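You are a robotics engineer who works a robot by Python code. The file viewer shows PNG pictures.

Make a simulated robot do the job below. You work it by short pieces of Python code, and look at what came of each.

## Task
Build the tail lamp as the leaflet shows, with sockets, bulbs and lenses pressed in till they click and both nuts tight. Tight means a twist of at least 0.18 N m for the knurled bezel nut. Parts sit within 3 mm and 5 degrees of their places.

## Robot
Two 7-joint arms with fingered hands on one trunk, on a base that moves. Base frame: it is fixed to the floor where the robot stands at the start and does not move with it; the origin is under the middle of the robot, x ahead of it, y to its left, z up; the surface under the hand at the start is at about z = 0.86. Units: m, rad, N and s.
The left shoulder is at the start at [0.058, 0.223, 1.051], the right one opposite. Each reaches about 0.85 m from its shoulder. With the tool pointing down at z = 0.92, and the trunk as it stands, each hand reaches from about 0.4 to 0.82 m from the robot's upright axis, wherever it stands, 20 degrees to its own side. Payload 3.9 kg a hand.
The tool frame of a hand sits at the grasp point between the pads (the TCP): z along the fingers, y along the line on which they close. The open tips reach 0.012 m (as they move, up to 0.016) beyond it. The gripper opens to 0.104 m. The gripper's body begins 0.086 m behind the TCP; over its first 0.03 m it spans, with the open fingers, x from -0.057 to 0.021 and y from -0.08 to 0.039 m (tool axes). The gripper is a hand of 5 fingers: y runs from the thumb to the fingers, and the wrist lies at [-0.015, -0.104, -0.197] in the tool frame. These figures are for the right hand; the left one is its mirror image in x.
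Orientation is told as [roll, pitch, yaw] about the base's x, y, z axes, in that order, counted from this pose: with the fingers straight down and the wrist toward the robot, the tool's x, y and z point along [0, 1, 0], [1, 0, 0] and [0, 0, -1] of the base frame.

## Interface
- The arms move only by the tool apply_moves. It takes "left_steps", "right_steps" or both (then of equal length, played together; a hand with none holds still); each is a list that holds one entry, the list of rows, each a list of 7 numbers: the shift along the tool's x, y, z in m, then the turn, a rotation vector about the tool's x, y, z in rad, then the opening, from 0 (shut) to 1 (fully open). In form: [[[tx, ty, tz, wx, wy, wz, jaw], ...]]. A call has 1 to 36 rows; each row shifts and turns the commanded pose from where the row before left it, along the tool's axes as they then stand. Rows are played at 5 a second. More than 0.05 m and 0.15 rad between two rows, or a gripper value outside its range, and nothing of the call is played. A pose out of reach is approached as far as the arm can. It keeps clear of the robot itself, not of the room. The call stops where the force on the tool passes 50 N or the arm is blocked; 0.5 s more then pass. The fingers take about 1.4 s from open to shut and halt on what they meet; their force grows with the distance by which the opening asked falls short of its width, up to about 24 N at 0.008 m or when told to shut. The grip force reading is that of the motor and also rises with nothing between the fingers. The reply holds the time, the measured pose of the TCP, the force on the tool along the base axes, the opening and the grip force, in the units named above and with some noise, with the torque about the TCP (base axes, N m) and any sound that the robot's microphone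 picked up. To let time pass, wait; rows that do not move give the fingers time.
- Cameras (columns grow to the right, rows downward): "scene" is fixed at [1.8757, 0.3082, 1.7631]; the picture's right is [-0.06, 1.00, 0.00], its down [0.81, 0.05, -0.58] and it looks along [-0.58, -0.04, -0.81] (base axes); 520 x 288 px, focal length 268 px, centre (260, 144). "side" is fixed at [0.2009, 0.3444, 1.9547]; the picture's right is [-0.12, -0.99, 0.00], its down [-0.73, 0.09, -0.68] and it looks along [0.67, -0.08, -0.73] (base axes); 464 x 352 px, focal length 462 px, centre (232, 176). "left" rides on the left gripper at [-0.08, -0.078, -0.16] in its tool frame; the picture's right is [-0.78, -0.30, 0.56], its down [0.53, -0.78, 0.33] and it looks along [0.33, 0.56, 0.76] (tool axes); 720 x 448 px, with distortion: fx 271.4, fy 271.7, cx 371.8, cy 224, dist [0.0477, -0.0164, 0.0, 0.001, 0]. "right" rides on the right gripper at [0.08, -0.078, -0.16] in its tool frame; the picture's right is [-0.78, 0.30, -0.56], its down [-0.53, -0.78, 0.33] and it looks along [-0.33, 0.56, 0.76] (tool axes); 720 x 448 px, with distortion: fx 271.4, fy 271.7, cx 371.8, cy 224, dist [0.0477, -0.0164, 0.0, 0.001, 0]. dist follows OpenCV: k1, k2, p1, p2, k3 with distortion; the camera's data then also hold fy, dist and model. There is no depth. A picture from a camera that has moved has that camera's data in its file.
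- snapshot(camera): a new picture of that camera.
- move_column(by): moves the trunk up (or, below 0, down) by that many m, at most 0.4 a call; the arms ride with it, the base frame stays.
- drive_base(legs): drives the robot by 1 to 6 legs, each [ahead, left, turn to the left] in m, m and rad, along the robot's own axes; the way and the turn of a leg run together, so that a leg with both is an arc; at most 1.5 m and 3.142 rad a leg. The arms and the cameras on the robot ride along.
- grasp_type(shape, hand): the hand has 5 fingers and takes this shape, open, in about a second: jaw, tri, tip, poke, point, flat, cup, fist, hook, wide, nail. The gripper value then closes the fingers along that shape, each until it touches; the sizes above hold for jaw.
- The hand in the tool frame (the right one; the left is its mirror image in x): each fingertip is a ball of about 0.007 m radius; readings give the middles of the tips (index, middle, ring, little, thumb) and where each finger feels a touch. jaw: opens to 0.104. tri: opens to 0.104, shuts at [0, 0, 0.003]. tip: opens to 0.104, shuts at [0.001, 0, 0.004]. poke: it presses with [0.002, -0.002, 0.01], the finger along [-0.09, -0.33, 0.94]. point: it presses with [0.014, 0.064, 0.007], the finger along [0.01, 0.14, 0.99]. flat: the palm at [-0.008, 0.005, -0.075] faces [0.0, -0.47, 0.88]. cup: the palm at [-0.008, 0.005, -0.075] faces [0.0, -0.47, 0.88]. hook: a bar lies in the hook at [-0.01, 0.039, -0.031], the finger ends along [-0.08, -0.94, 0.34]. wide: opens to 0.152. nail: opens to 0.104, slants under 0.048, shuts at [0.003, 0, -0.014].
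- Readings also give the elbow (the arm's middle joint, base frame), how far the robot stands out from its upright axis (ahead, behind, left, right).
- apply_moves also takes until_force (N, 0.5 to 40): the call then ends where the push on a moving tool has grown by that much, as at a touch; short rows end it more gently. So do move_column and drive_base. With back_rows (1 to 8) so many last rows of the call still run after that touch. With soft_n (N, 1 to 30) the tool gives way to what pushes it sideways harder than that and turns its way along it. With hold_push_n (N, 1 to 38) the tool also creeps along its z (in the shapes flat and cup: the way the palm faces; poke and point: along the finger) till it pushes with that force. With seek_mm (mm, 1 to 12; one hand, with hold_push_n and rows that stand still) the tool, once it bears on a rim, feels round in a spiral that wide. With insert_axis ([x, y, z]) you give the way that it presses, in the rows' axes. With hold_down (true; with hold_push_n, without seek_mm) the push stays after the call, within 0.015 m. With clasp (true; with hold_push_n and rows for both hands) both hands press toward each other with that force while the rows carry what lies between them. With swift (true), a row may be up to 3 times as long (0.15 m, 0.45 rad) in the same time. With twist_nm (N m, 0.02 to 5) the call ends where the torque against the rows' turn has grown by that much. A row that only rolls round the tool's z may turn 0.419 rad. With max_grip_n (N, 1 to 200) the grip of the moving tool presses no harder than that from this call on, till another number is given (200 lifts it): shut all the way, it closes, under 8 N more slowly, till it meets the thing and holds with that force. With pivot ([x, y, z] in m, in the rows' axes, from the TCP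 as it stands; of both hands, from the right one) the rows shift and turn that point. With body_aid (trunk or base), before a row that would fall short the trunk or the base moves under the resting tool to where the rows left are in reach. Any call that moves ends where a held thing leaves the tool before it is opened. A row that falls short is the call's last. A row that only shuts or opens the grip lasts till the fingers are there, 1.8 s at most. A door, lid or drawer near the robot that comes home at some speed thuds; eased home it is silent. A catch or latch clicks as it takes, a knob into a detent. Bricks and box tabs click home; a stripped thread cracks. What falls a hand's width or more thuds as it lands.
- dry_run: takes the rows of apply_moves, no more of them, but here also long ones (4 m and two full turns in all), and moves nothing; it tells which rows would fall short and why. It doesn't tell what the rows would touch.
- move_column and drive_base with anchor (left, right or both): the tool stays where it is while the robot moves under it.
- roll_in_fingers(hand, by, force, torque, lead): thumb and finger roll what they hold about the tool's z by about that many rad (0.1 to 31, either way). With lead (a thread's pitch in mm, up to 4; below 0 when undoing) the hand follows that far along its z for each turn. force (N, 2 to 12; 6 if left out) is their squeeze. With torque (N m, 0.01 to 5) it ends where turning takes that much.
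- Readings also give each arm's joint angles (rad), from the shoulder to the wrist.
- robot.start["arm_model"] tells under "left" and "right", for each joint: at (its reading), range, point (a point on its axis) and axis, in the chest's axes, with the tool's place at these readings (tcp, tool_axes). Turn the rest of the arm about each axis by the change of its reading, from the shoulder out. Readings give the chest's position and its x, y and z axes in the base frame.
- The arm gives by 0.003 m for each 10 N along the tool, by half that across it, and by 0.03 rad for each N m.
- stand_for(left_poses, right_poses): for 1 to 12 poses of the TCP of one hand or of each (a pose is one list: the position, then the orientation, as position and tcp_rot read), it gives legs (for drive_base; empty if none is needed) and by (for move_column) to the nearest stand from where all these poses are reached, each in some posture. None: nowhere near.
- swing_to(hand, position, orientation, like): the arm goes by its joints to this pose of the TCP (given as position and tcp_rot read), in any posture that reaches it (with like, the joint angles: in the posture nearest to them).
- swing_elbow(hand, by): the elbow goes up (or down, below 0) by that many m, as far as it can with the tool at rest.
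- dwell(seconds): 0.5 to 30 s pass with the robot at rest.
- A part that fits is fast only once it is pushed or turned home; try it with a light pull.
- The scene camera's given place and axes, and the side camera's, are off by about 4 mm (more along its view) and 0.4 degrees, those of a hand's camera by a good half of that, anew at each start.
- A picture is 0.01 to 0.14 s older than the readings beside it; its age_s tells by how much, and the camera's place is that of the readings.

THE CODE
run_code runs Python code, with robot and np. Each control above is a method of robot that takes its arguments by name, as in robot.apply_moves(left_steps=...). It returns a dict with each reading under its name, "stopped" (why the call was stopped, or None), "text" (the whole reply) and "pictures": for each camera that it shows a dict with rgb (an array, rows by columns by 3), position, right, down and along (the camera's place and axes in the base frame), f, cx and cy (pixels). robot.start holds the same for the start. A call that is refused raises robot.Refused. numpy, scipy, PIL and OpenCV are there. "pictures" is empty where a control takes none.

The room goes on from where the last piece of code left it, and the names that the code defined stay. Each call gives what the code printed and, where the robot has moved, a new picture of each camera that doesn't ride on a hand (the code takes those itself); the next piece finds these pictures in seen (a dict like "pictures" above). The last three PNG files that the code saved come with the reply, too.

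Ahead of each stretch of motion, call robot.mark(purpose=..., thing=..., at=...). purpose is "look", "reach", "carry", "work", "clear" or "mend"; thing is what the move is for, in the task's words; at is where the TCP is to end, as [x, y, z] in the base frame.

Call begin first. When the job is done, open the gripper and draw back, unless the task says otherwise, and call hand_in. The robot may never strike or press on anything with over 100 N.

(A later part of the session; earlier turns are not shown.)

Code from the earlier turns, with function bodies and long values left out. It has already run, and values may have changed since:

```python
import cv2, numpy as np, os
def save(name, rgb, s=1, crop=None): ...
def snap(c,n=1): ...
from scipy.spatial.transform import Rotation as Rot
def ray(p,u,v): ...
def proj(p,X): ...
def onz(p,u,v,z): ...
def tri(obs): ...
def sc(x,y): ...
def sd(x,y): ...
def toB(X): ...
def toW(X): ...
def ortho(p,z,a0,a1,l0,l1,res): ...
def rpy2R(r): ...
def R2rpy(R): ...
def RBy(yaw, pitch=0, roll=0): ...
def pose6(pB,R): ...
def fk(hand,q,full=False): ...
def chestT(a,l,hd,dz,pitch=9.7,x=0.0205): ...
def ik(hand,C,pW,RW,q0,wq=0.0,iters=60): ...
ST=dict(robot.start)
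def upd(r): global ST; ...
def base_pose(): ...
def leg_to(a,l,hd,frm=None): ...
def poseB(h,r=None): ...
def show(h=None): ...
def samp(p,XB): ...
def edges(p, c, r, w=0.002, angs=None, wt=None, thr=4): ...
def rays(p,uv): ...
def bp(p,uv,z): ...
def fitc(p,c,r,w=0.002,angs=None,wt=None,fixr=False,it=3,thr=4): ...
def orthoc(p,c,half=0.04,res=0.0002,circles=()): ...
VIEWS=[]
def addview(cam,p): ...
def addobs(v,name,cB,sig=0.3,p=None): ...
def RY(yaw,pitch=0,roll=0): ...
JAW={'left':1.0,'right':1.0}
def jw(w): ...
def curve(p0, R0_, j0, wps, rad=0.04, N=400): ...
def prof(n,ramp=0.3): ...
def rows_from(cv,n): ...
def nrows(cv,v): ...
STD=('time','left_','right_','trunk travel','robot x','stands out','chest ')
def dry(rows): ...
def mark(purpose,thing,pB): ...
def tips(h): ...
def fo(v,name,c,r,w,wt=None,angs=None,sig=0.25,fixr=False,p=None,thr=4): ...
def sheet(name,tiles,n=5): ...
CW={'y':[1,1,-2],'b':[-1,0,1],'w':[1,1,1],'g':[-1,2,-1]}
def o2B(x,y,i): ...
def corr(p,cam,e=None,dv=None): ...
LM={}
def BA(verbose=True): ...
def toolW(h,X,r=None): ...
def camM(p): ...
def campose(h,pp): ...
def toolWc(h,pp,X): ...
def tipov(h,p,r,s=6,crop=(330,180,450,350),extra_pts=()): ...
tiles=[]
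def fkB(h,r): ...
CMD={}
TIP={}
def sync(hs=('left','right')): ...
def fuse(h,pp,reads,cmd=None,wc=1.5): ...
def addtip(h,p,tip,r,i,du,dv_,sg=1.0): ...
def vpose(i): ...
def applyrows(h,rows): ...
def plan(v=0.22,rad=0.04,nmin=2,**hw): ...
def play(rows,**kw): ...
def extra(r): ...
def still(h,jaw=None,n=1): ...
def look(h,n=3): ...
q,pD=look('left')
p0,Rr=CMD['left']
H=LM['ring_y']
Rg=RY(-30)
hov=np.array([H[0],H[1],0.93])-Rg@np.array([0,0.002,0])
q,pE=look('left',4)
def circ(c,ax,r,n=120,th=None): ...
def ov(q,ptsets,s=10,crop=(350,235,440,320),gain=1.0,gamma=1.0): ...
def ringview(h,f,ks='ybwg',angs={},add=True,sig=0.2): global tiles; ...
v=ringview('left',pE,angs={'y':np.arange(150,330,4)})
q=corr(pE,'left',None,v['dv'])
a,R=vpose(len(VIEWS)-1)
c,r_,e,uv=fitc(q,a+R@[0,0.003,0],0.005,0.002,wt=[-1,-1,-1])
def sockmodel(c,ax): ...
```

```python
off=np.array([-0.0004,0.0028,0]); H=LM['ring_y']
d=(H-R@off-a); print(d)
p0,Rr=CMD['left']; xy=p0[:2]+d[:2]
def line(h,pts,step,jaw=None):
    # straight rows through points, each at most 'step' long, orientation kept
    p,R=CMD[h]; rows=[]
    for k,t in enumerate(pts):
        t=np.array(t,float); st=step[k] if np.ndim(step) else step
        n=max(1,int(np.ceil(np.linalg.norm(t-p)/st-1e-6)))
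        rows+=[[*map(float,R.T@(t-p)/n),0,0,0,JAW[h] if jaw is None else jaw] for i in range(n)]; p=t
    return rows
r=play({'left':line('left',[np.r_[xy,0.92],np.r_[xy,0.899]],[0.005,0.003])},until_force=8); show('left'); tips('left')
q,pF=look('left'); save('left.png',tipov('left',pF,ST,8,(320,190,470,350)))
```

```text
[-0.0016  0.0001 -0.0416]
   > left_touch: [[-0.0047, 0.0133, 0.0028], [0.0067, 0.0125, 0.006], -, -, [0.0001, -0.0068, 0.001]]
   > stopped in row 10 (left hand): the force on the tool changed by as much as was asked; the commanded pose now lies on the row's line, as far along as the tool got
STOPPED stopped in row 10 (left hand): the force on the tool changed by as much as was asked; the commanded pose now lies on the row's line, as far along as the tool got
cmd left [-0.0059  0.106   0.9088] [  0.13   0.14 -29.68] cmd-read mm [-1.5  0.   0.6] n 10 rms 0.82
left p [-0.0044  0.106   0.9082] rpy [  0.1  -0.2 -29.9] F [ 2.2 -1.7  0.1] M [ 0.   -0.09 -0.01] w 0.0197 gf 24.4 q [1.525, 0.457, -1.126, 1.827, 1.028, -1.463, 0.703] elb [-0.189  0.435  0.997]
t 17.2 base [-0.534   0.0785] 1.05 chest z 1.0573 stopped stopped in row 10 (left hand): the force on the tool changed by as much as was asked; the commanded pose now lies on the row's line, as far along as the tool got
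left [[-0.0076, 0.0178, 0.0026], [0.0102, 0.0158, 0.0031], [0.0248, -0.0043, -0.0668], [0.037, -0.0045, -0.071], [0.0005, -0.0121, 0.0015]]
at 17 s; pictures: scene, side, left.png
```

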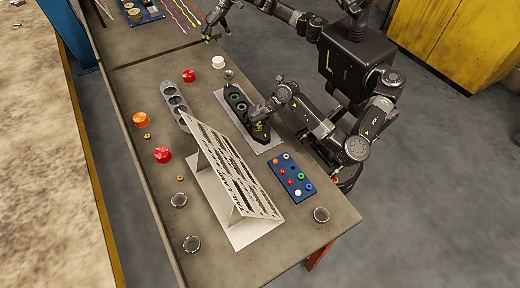

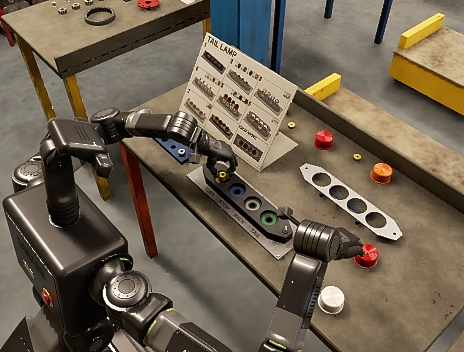

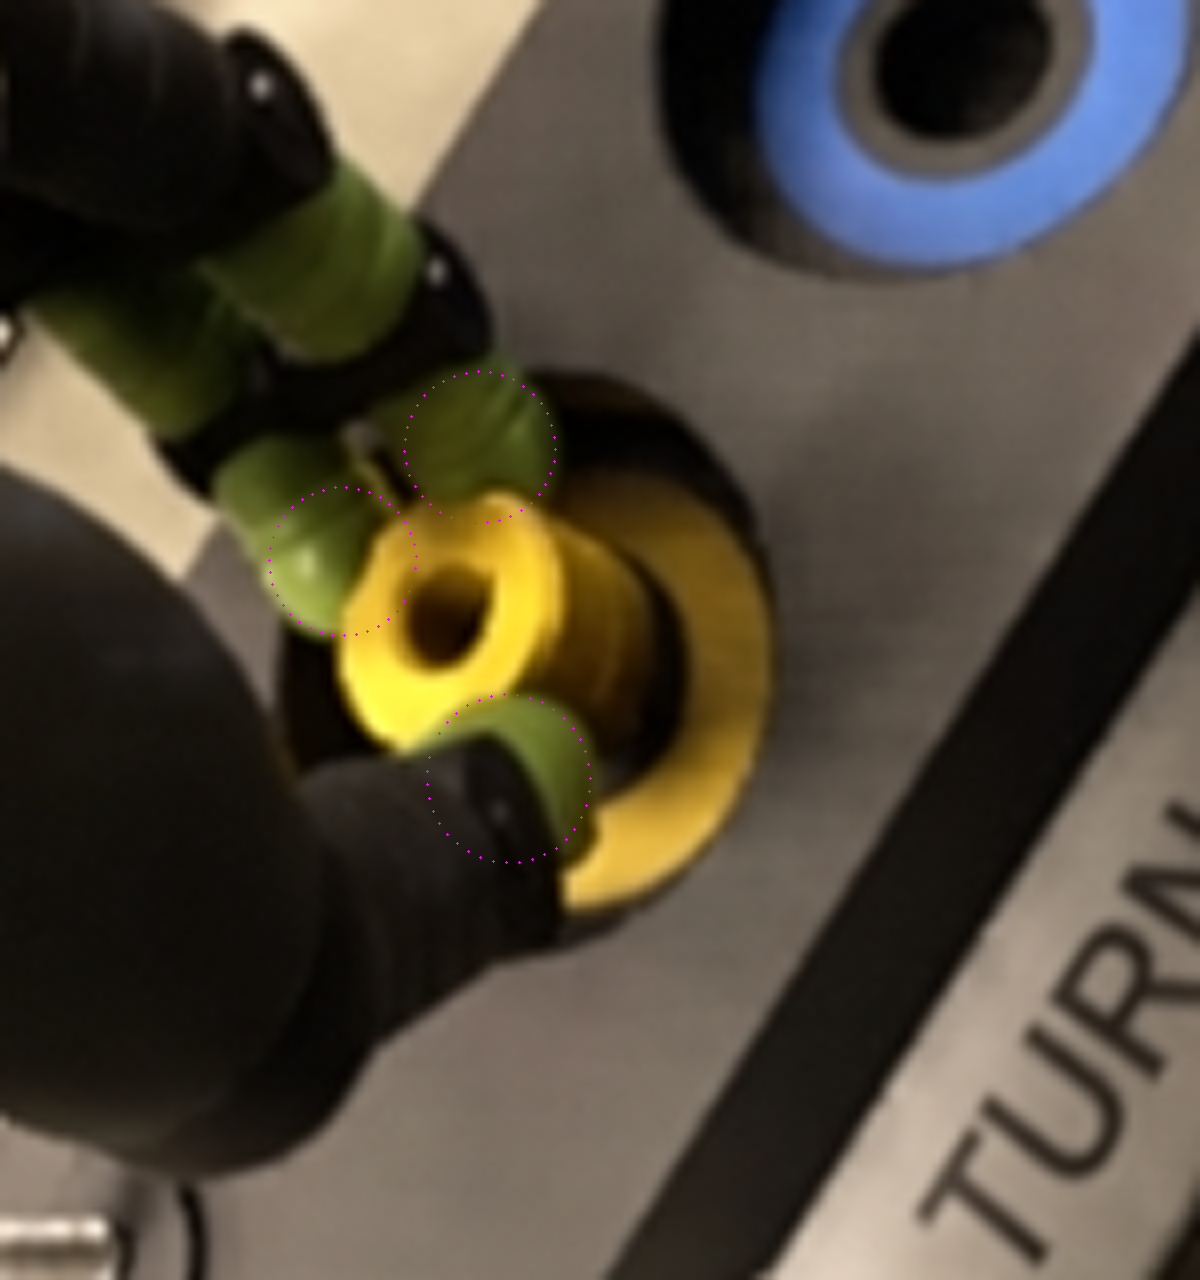

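```python
mark('work','yellow socket',[*CMD['left'][0][:2],0.902])
r=play({'left':[[0,0.0007,0.001,0,0,0,0]]+still('left',0,7)},hold_push_n=18); show('left'); tips('left'); print(r['text'][-600:])
q,pG=look('left'); save('left.png',tipov('left',pG,ST,8,(320,190,470,350)))
```

```text
> left_mean force: [0.65, 0.09, 13.77]
   > left_touch: [[-0.0053, 0.0133, 0.0031], [0.0081, 0.0148, 0.0048], -, -, [0.0017, -0.0083, 0.0024]]
   > right_mean force: [-0.13, -0.07, 0.07]
   > heard: snap
cmd left [-0.005   0.1058  0.8932] [ -0.02   0.   -29.82] cmd-read mm [  0.1   1.3 -10.9] n 10 rms 0.84
left p [-0.0052  0.1044  0.9041] rpy [  0.2  -1.  -29.9] F [-1.2  1.9 16.1] M [-0.01 -0.12  0.04] w 0.0205 gf 23.7 q [1.508, 0.461, -1.131, 1.833, 1.002, -1.443, 0.703] elb [-0.189  0.438  0.99 ]
t 19.1 base [-0.534   0.0785] 1.05 chest z 1.0576 stopped None
left [[-0.0074, 0.0167, 0.0037], [0.0106, 0.0163, 0.0019], [0.0248, -0.0043, -0.0668], [0.037, -0.0045, -0.071], [0.0011, -0.0128, 0.0009]]
_fingertips: [[0.0049, 0.0584, 0.0031], [-0.0109, 0.0588, 0.0043], [-0.0281, 0.0582, -0.0008], [-0.0429, 0.0578, -0.0192], [0.0, -0.0592, 0.0021]]
right_joint angles: [1.669, 1.414, -0.899, 1.808, -1.691, 1.562, -2.773]
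right_elbow: [0.4734, 0.2706, 1.0583]
left joints allow a turn about the tool's z of: [2.443, -2.793]
trunk travel left (down, up): [-0.175, 0.216]
robot x, y, heading: [0.8489, 0.6819, -0.96]
stands out: [0.589, 0.425, 0.422, 0.611]
chest position: [0.8567, 0.6682, 1.0576]
chest axes: [[0.5667, -0.8071, -0.1655], [0.8185, 0.5745, 0.0015], [0.0939, -0.1363, 0.9862]]
heard: snap
at 19 s; pictures: scene, side, left.png
```

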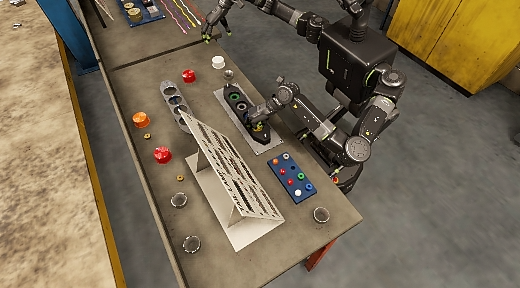

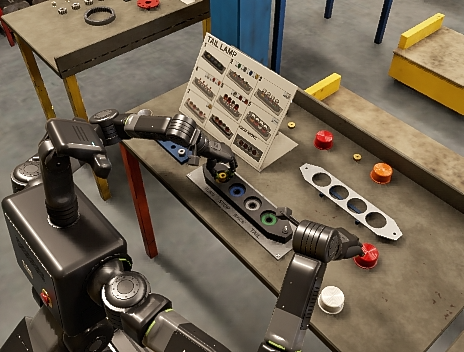

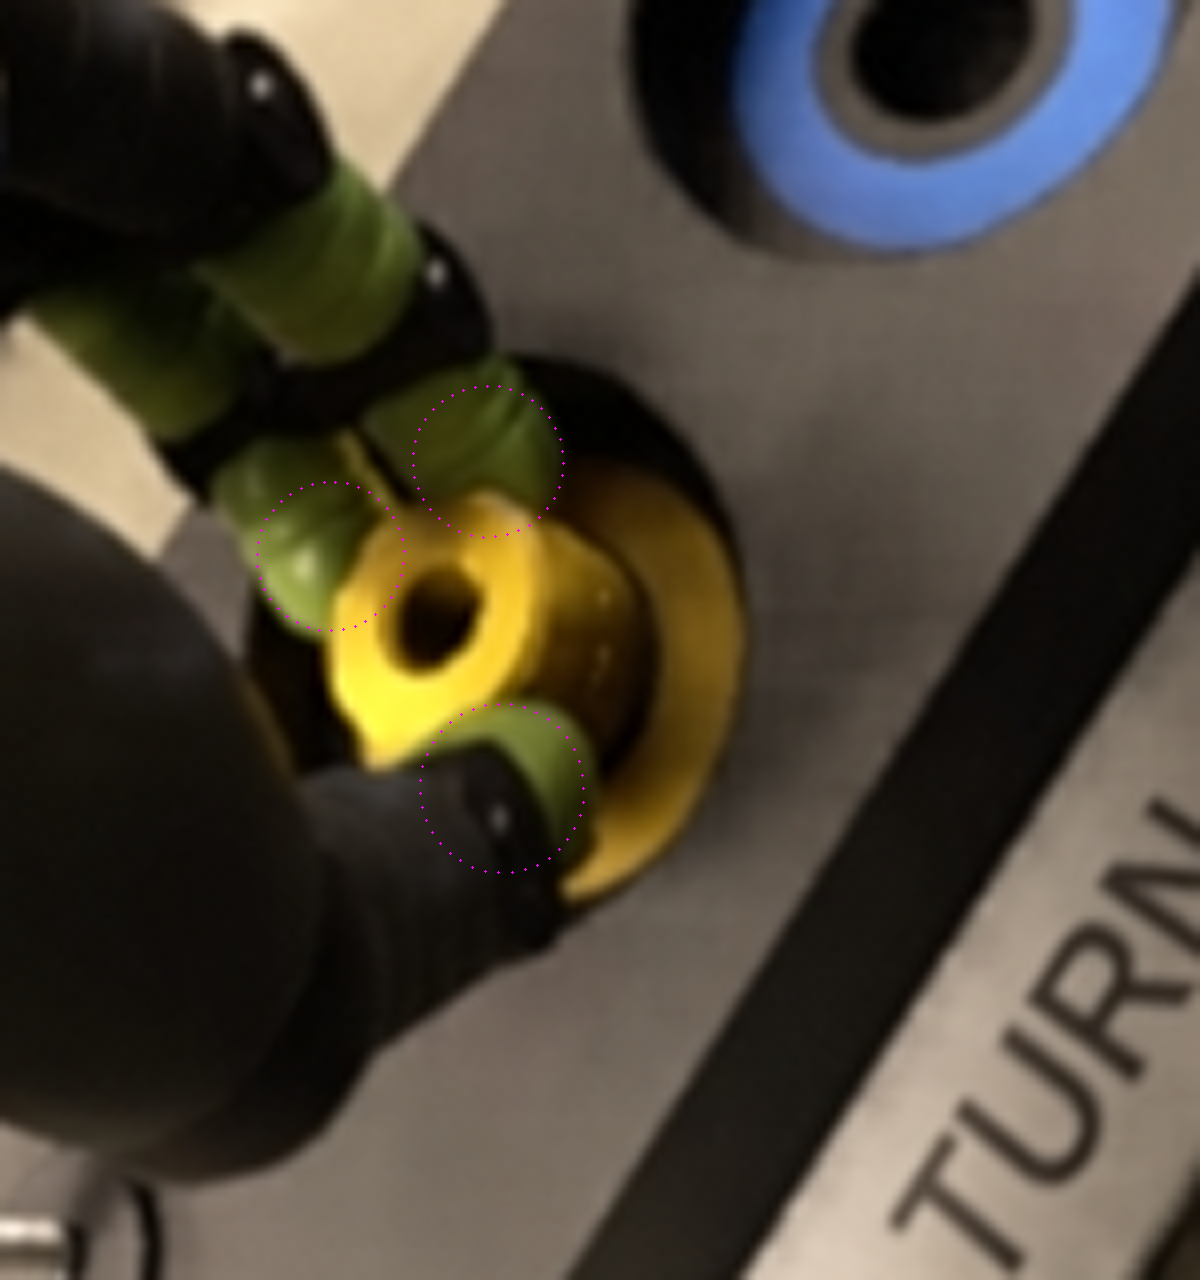

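```python
p0,Rr=CMD['left']
r=play({'left':line('left',[[p0[0],p0[1],0.903],[p0[0],p0[1],0.9068]],[0.005,0.002])+still('left',0,2)}); show('left')
q,pG=look('left'); v=ringview('left',pG,'bwg'); BA(False); q=corr(pG,'left',None,v['dv']); print(vpose(len(VIEWS)-1)[0])
for z in [0.901,0.903,0.905]:
    c,r_,e,uv=fitc(q,[*LM['ring_y'][:2],z],0.005,0.002,wt=[-1,-1,-1]); print(z,c[:2]-LM['ring_y'][:2],r_,e)
save('left.png',tipov('left',pG,ST,8,(320,190,470,350)))
```

```text
> left_mean force: [-1.43, -2.69, -4.07]
   > left_touch: [[-0.0054, 0.0139, 0.0028], [0.0069, 0.0131, 0.0056], -, -, [0.001, -0.008, 0.0009]]
   > right_mean force: [-0.39, -0.16, -0.02]
cmd left [-0.0051  0.1059  0.9069] [  0.01   0.02 -29.83] cmd-read mm [-1.5  0.4  2.3] n 10 rms 0.86
left p [-0.0036  0.1056  0.9046] rpy [  0.1  -0.1 -29.9] F [ 1.8 -2.4 -4.9] M [-0.01 -0.03 -0.04] w 0.02 gf 23.9 q [1.517, 0.459, -1.126, 1.831, 1.023, -1.461, 0.702] elb [-0.189  0.435  0.991]
t 20.3 base [-0.5339  0.0784] 1.05 chest z 1.0571 stopped None
left ring_b [-0.0029  0.0339  0.8882] 0.0126 0.0 60
left ring_w [-0.0033 -0.0358  0.8882] 0.0127 0.09 60
left ring_g [-0.0037 -0.1056  0.8882] 0.0125 0.19 60
[-0.0048  0.1049  0.9047]
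0.901 [0.0037 0.0002] 0.004898499794868867 0.14156475406816277
0.903 [ 0.0025 -0.    ] 0.004908475048638724 0.2542315496137102
0.905 [ 0.0013 -0.0002] 0.00499222084270329 0.2794541174514559
at 20 s; pictures: scene, side, left.png
```

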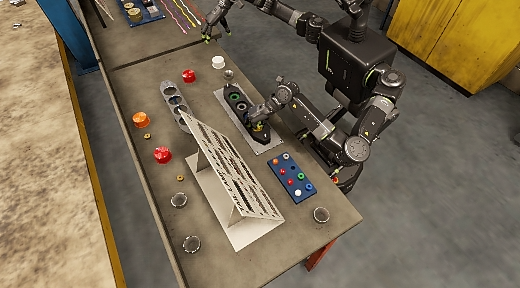

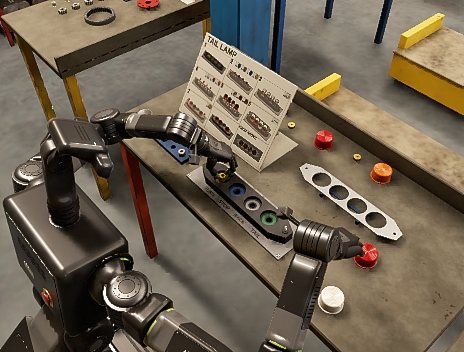

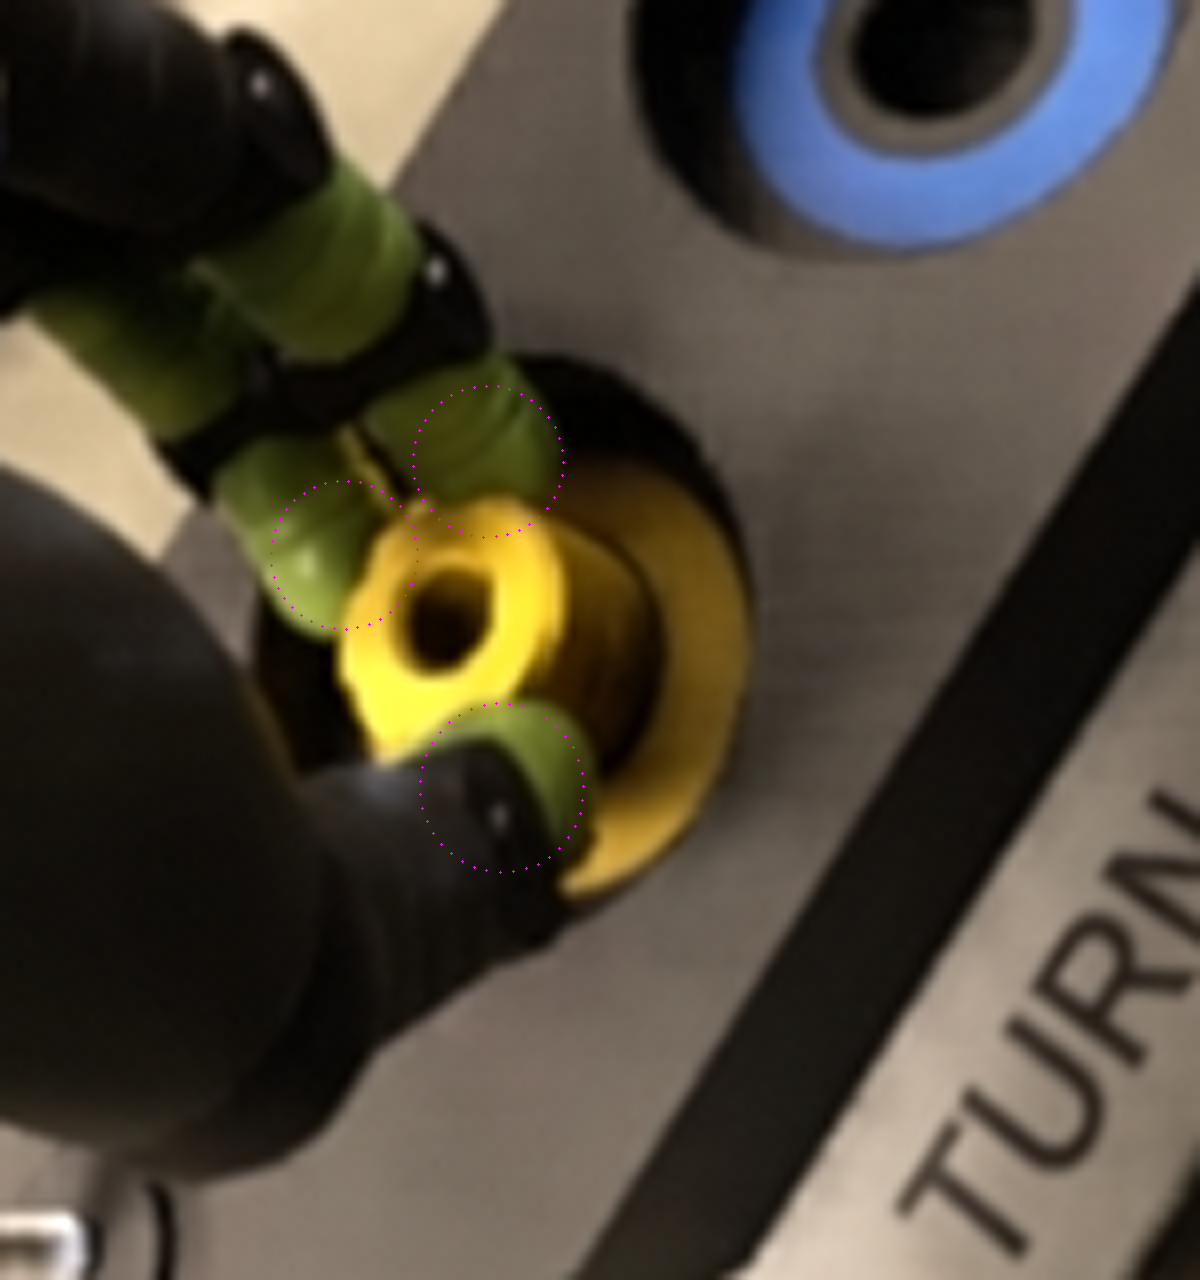

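```python
Rg=RY(-40); GOFF=np.array([-0.0002,0.0028,0])
def release(h,thing,w,dz=-0.0015):
    p0,Rr=CMD[h]; mark('clear',thing,p0+[0,0,0.03])
    return [[*map(float,Rr.T@np.array([0,0,dz])),0,0,0,jw(w)],[0,0,0,0,0,0,jw(w)]]
def go_socket(k,name,zc=0.955):
    p0,Rr=CMD['left']; t=LM['sock_'+k]-Rg@GOFF; t[2]=0.8912
    mark('reach',name,t)
    return play(plan(left=[(p0+[0,0,zc-p0[2]],None,jw(0.031)),(np.r_[t[:2],zc],Rg,jw(0.034)),(t,None,None)],rad=0.035))
r=play({'left':release('left','yellow socket',0.027)}); show('left')
r=go_socket('b','blue socket'); show('left')
q,pH=look('left'); c,r_,e,uv=fitc(q,LM['sock_b'],0.005,0.002,wt=[-1,-1,-1]); a,R=campose('left',pH); print(c,r_,e,'in tool',(c-a)@R)
save('left.png',tipov('left',pH,ST,8,(320,190,470,350))); save('o1.png',pH['rgb'],2)
```

```text
> left_touch: [[-0.0039, 0.0159, 0.0032], -, -, -, -]
cmd left [-0.0049  0.1059  0.9053] [  0.02   0.01 -29.83] cmd-read mm [-0.1 -0.7 -0.7] n 10 rms 0.87
left p [-0.0048  0.1066  0.906 ] rpy [  0.1  -0.2 -29.9] F [-0.4 -0.4  0.1] M [ 0.01 -0.01  0.  ] w 0.0287 gf 0.0 q [1.517, 0.459, -1.124, 1.831, 1.021, -1.461, 0.702] elb [-0.188  0.436  0.994]
t 21.4 base [-0.534   0.0785] 1.05 chest z 1.056 stopped None
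cmd left [-0.0281  0.4363  0.8911] [  0.02  -0.04 -39.97] cmd-read mm [ 1.8 -0.7  0.5] n 10 rms 0.89
left p [-0.0299  0.4369  0.8906] rpy [ -0.2   0.1 -40.1] F [-0.8 -0.2  0.4] M [-0.   -0.04 -0.03] w 0.0327 gf 0.1 q [1.241, 1.236, -0.82, 1.726, 1.646, -1.25, -0.307] elb [-0.375  0.612  1.004]
t 24.5 base [-0.534   0.0785] 1.05 chest z 1.0562 stopped None
[-0.0252  0.4345  0.8927] 0.004972461869069904 0.20196509445427008 in tool [ 0.0007  0.0041 -0.0017]
at 25 s; pictures: scene, side, left.png, o1.png
```

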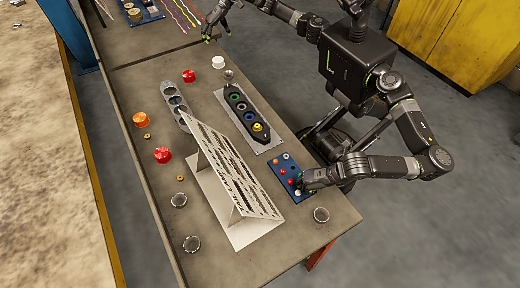

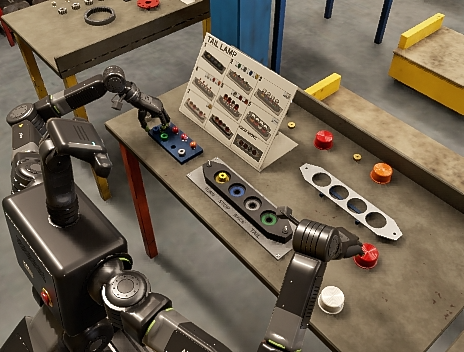

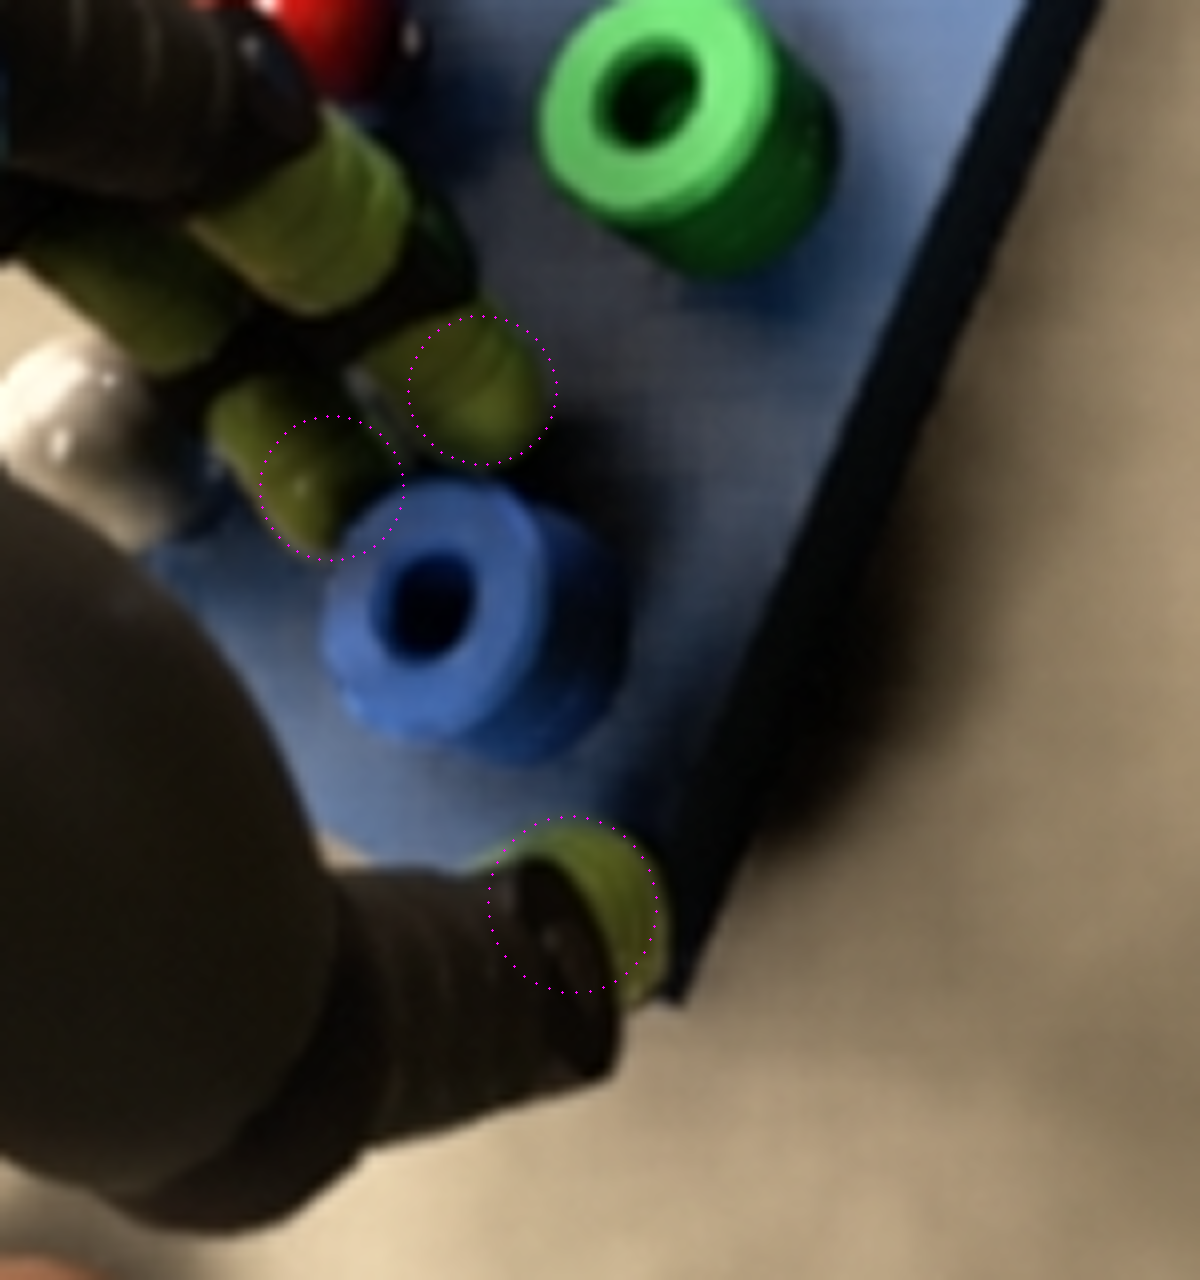

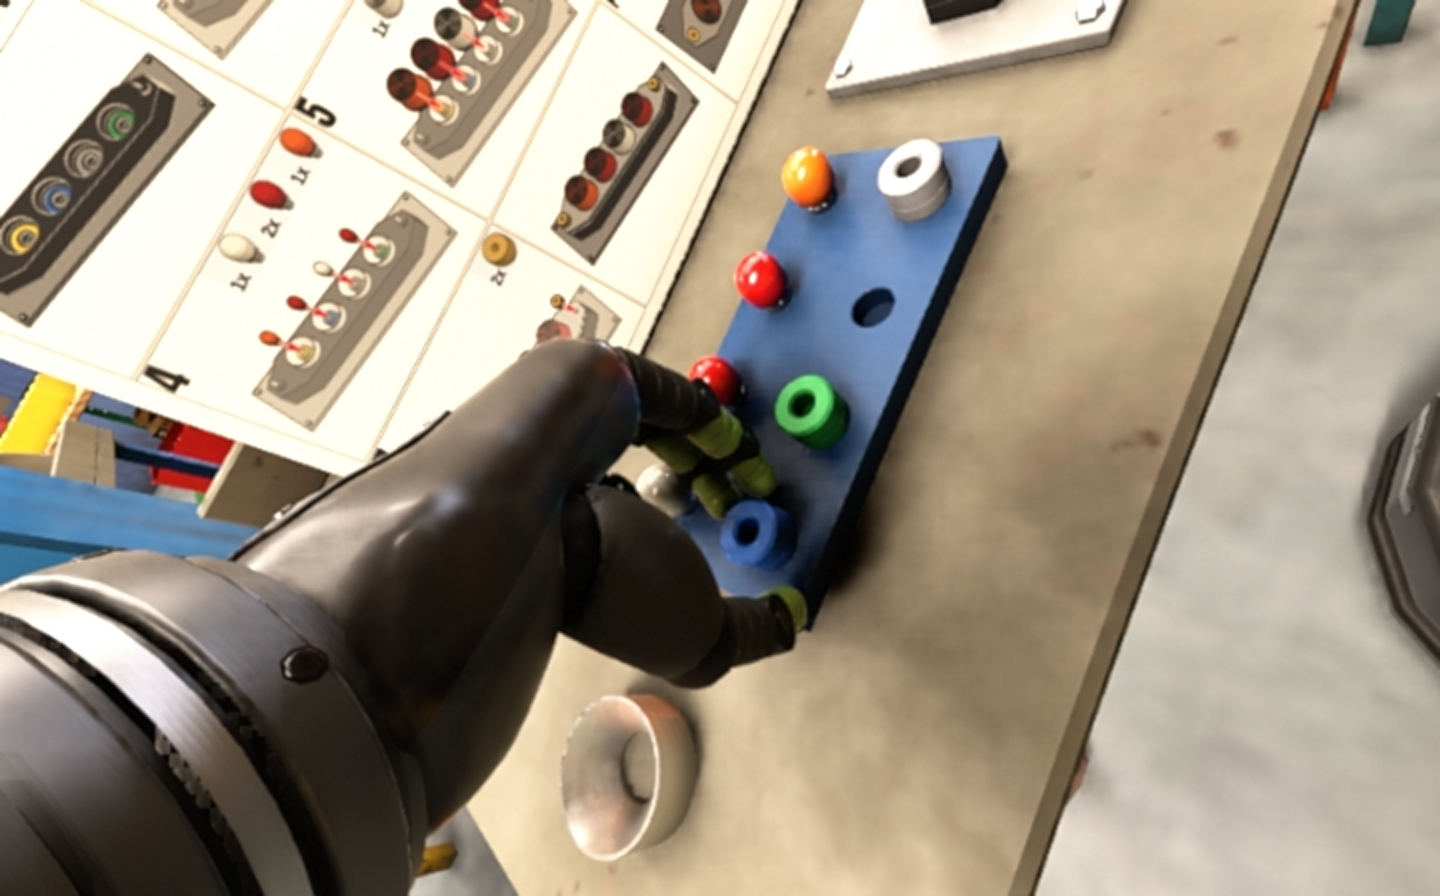

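```python
def touch(h):
    for ln in ST['text'].split('\n'):
        if ln.startswith(h+'_touch'): return ln
    return ''
def grip(h,d=(0,0,0),w=0.028,**kw):
    rows=([[*map(float,d),0,0,0,jw(w)]] if np.linalg.norm(d)>0.0004 else [])+still(h,0)
    r=play({h:rows},**kw); show(h); return r
def carry_socket(k,name,zh=0.926):
    p0,Rr=CMD['left']; H=LM['ring_'+k]; hov=np.array([H[0],H[1],zh])-Rg@GOFF
    mark('carry',name,[hov[0],hov[1],0.904])
    r=play(plan(left=[(np.r_[p0[:2],0.965],None),(np.r_[hov[:2],0.965],Rg),(hov,Rg)],rad=0.045)); show('left'); return r
def meas_socket(k,others,ztop=-0.001):
    q,f=look('left',4); v=ringview('left',f,others+k,angs={k:np.arange(165,300,4)}); BA(False)
    q=corr(f,'left',None,v['dv']); a,R=vpose(len(VIEWS)-1)
    c,r_,e,uv=fitc(q,a+R@[0,0.003,ztop],0.005,0.002,wt=[-1,-1,-1],thr=1); print('tcp',a,'bore',c,round(r_,4),round(e,2),'in tool',(c-a)@R,'to hole',LM['ring_'+k]-c)
    save('o1.png',np.hstack([ov(q,sockmodel(c,R@[0,np.sin(np.radians(t)),-1]),crop=(355,240,415,300),gamma=0.6) for t in (-4,0,4)])); sheet('o2.png',tiles,4); save('left.png',f['rgb'],2)
    return c,a,R
grip('left',(0.0005,0.001,0))
assert 0.017<ST['left_grip_width']<0.025
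carry_socket('b','blue socket')
c,a,R=meas_socket('b','wg',-0.0017)
```

```text
> left_touch: [[-0.007, 0.012, 0.0044], [0.0069, 0.0117, 0.0044], -, -, [-0.0002, -0.009, 0.0021]]
cmd left [-0.0272  0.4361  0.891 ] [ -0.08  -0.02 -39.93] cmd-read mm [ 0.1  0.6 -0.5] n 10 rms 0.9
left p [-0.0273  0.4354  0.8915] rpy [ -0.2   0.1 -40.1] F [ 0.6 -0.8 -0.2] M [-0.02  0.    0.  ] w 0.0157 gf 23.9 q [1.243, 1.227, -0.822, 1.719, 1.641, -1.251, -0.307] elb [-0.374  0.607  1.004]
t 26.2 base [-0.534   0.0785] 1.05 chest z 1.0562 stopped None
Traceback (most recent call last):
  File "code29", line 20, in <module>
    assert 0.017<ST['left_grip_width']<0.025
           ^^^^^^^^^^^^^^^^^^^^^^^^^^^^^^^^^
AssertionError
at 26 s; pictures: scene, side
```

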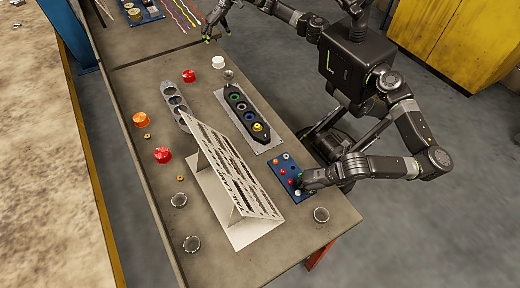

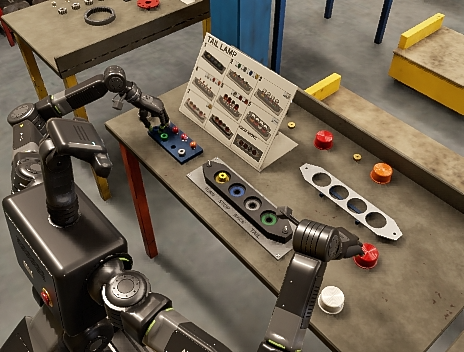

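```python
tips('left'); print(TIP['left'])
q,f=look('left'); c,r_,e,uv=fitc(q,LM['sock_b'],0.005,0.002,wt=[-1,-1,-1],thr=1); a,R=campose('left',f); print(c,r_,e,'in tool',(c-a)@R)
save('o1.png',np.hstack([ov(q,sockmodel(c,R@[0,np.sin(np.radians(t)),-1]),crop=(355,240,415,300),gamma=0.6) for t in (-4,0,4)]))
```

```text
left [[-0.0087, 0.0152, 0.0039], [0.0103, 0.0152, 0.0044], [0.0248, -0.0077, -0.0605], [0.0367, -0.008, -0.0664], [0.0002, -0.0134, 0.0025]]
[[-0.0088  0.0151  0.0038]
 [ 0.0102  0.015   0.0041]
 [ 0.0251 -0.007  -0.0612]
 [ 0.036  -0.0079 -0.0671]
 [ 0.     -0.0139  0.0019]]
[-0.0248  0.4352  0.8927] 0.005105666630601254 0.29612121657721824 in tool [ 0.0011  0.0025 -0.0016]
at 26 s; pictures: o1.png
```

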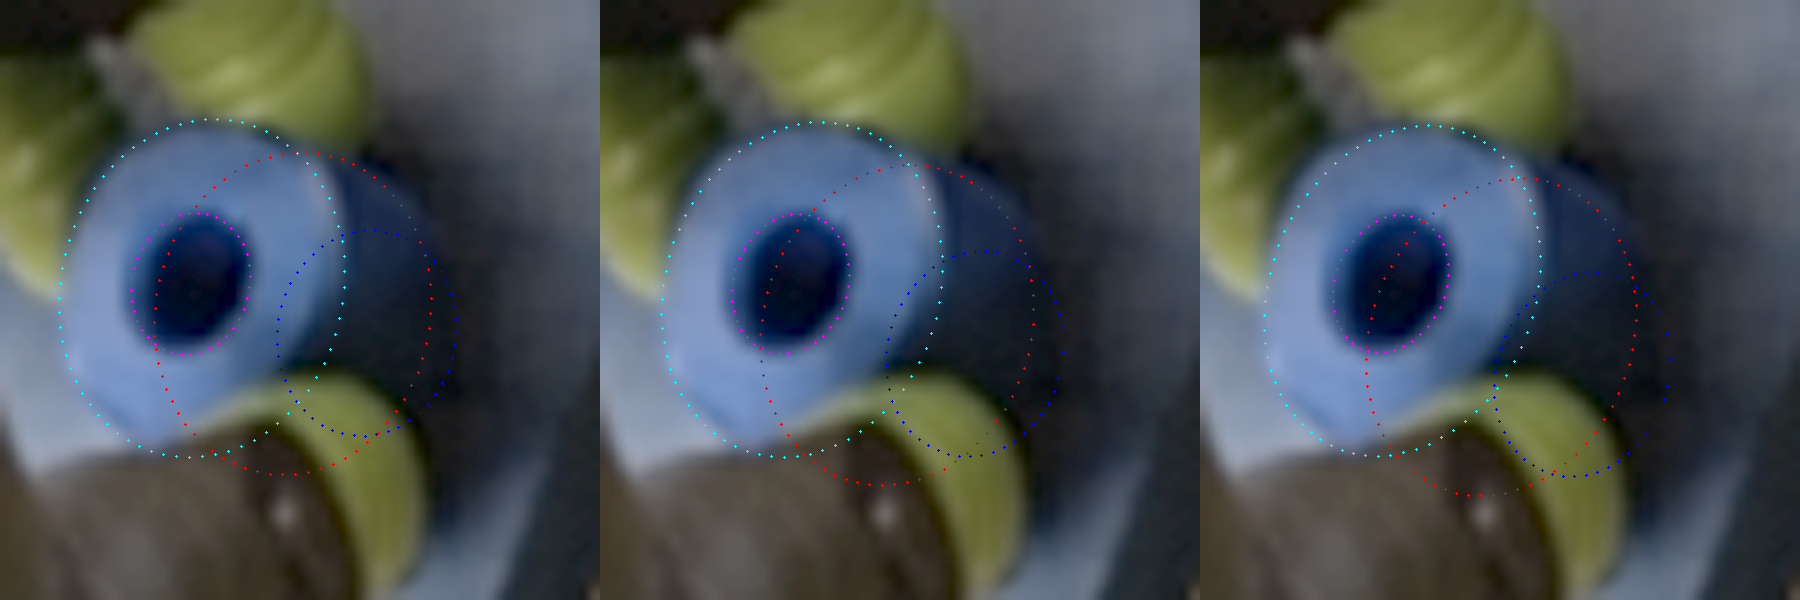

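```python
GOFF=np.array([0.0005,0.0022,0])
carry_socket('b','blue socket')
c,a,R=meas_socket('b','wg',-0.0017)
```

```text
> left_touch: [[-0.0076, 0.0122, 0.0039], [0.0072, 0.0119, 0.0043], -, -, [0.0003, -0.0085, 0.0029]]
cmd left [-0.0053  0.0354  0.9257] [  0.15   0.1  -40.03] cmd-read mm [-1.   1.6 -1. ] n 10 rms 0.85
left p [-0.0043  0.0338  0.9267] rpy [ -0.2   0.  -39.9] F [ 0.8  0.8 -0.8] M [-0.02 -0.01  0.  ] w 0.0156 gf 24.2 q [1.587, 0.278, -1.143, 1.669, 1.091, -1.421, 0.571] elb [-0.169  0.379  1.01 ]
t 29.7 base [-0.534   0.0785] 1.05 chest z 1.0557 stopped None
left ring_w [-0.0046 -0.0358  0.8883] 0.0128 0.09 60
left ring_g [-0.0052 -0.106   0.8883] 0.0127 0.09 60
left ring_b [-0.0042  0.0344  0.8883] 0.0127 0.0 34
tcp [-0.0045  0.0341  0.9259] bore [-0.0019  0.0336  0.9276] 0.005 0.3 in tool [ 0.0013  0.0024 -0.0017] to hole [-0.0018  0.0005 -0.0394]
at 30 s; pictures: scene, side, o1.png, o2.png, left.png
```

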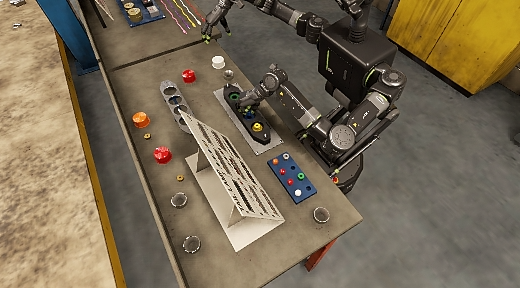

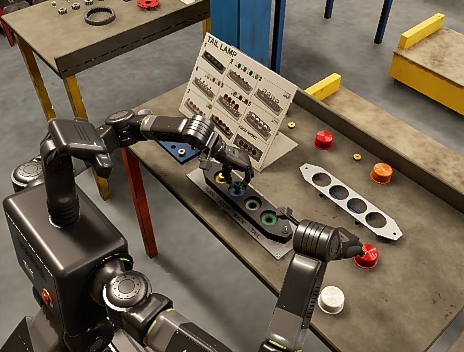

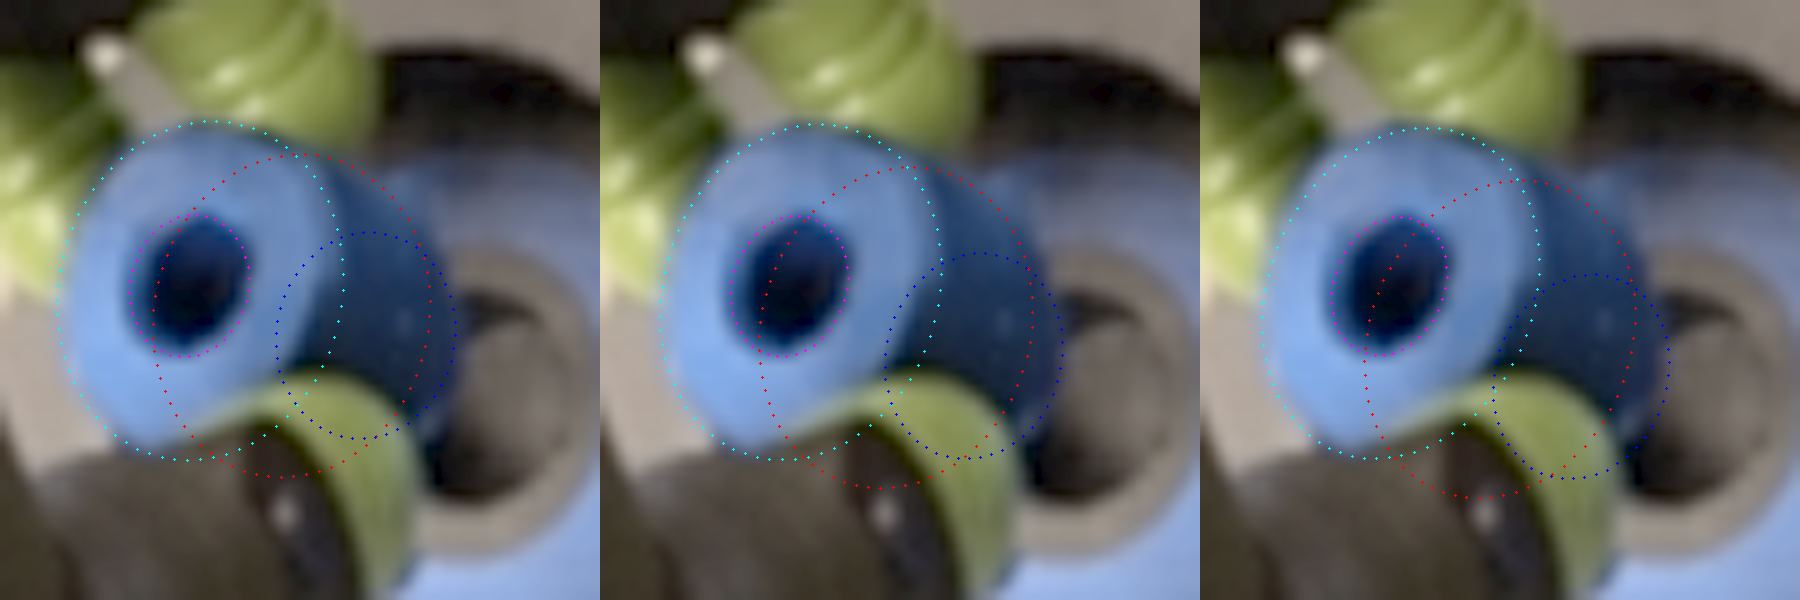

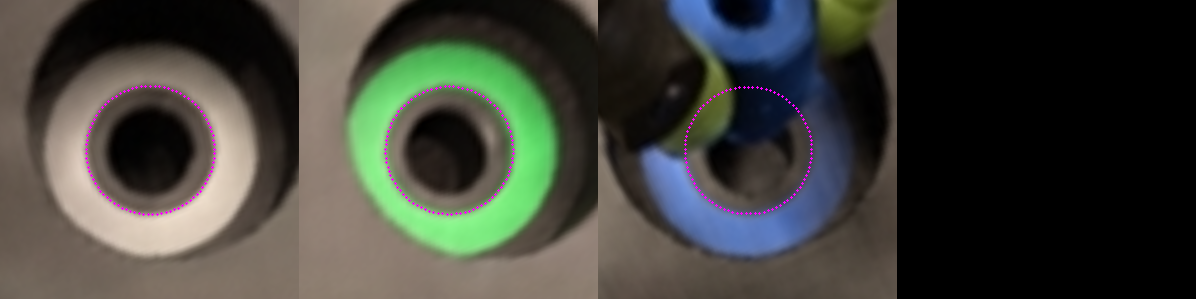

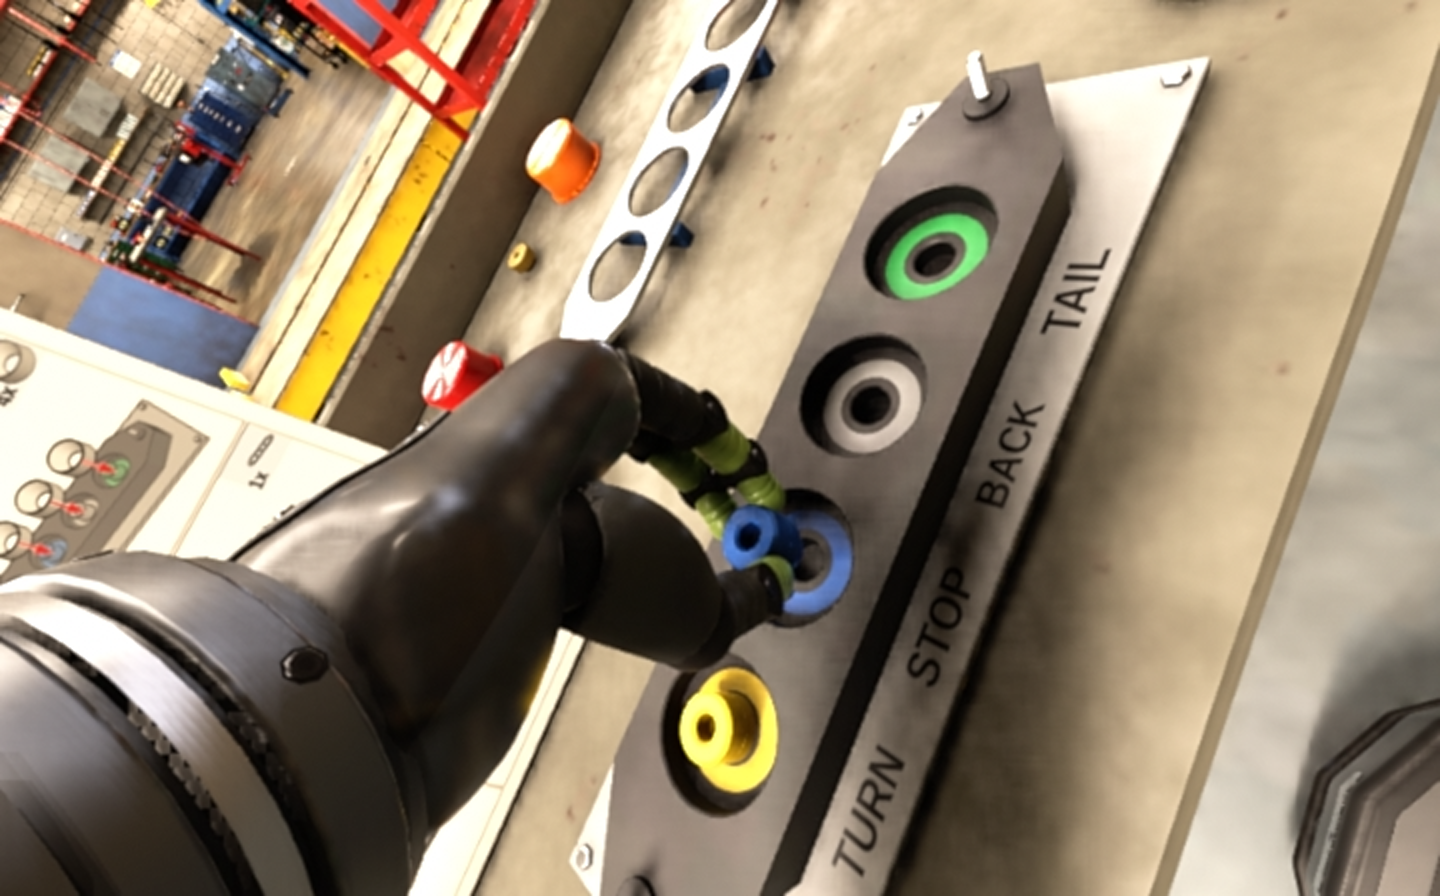

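```python
v=VIEWS[-1]; q=corr(v['p'],'left',None,v['dv']); H=LM['ring_y']
for z in [0.902,0.904,0.906]:
    c_,r_,e,uv=fitc(q,[*H[:2],z],0.005,0.002,wt=[-1,-1,-1]); print(z,c_[:2]-H[:2],r_,e)
c_,r_,e,uv=fitc(q,H,0.0127,0.002,wt=[-1,-1,0],angs=np.arange(170,290,4),fixr=True); print(c_-H,r_,e)
c_,r_,e,uv=fitc(q,H,0.021,0.002,wt=CW['y'],angs=np.r_[np.arange(-80,20,4),np.arange(60,120,4)]); print(c_-H,r_,e)
Z=np.array([0,0,1.])
save('o1.png',np.hstack([ov(q,[circ(H+h*Z,Z,0.005,30),circ(H+(h-0.001)*Z,Z,0.012,60),circ(H,Z,0.012,60),circ(H,Z,0.021,90)],crop=(335,330,395,400),s=12,gamma=1.6) for h in (0.015,0.017)]))
```

```text
0.902 [0.0027 0.0011] 0.004438978183167703 0.08171760014050698
0.904 [0.0015 0.0002] 0.004390969972954563 0.09652539632803384
0.906 [ 0.0002 -0.0006] 0.0043340510917490435 0.09445585232731052
[ 0.0001 -0.0002  0.    ] 0.0127 0.09662656612159995
[0.0005 0.0003 0.    ] 0.021168102243250456 0.10449671309084585
at 30 s; pictures: o1.png
```

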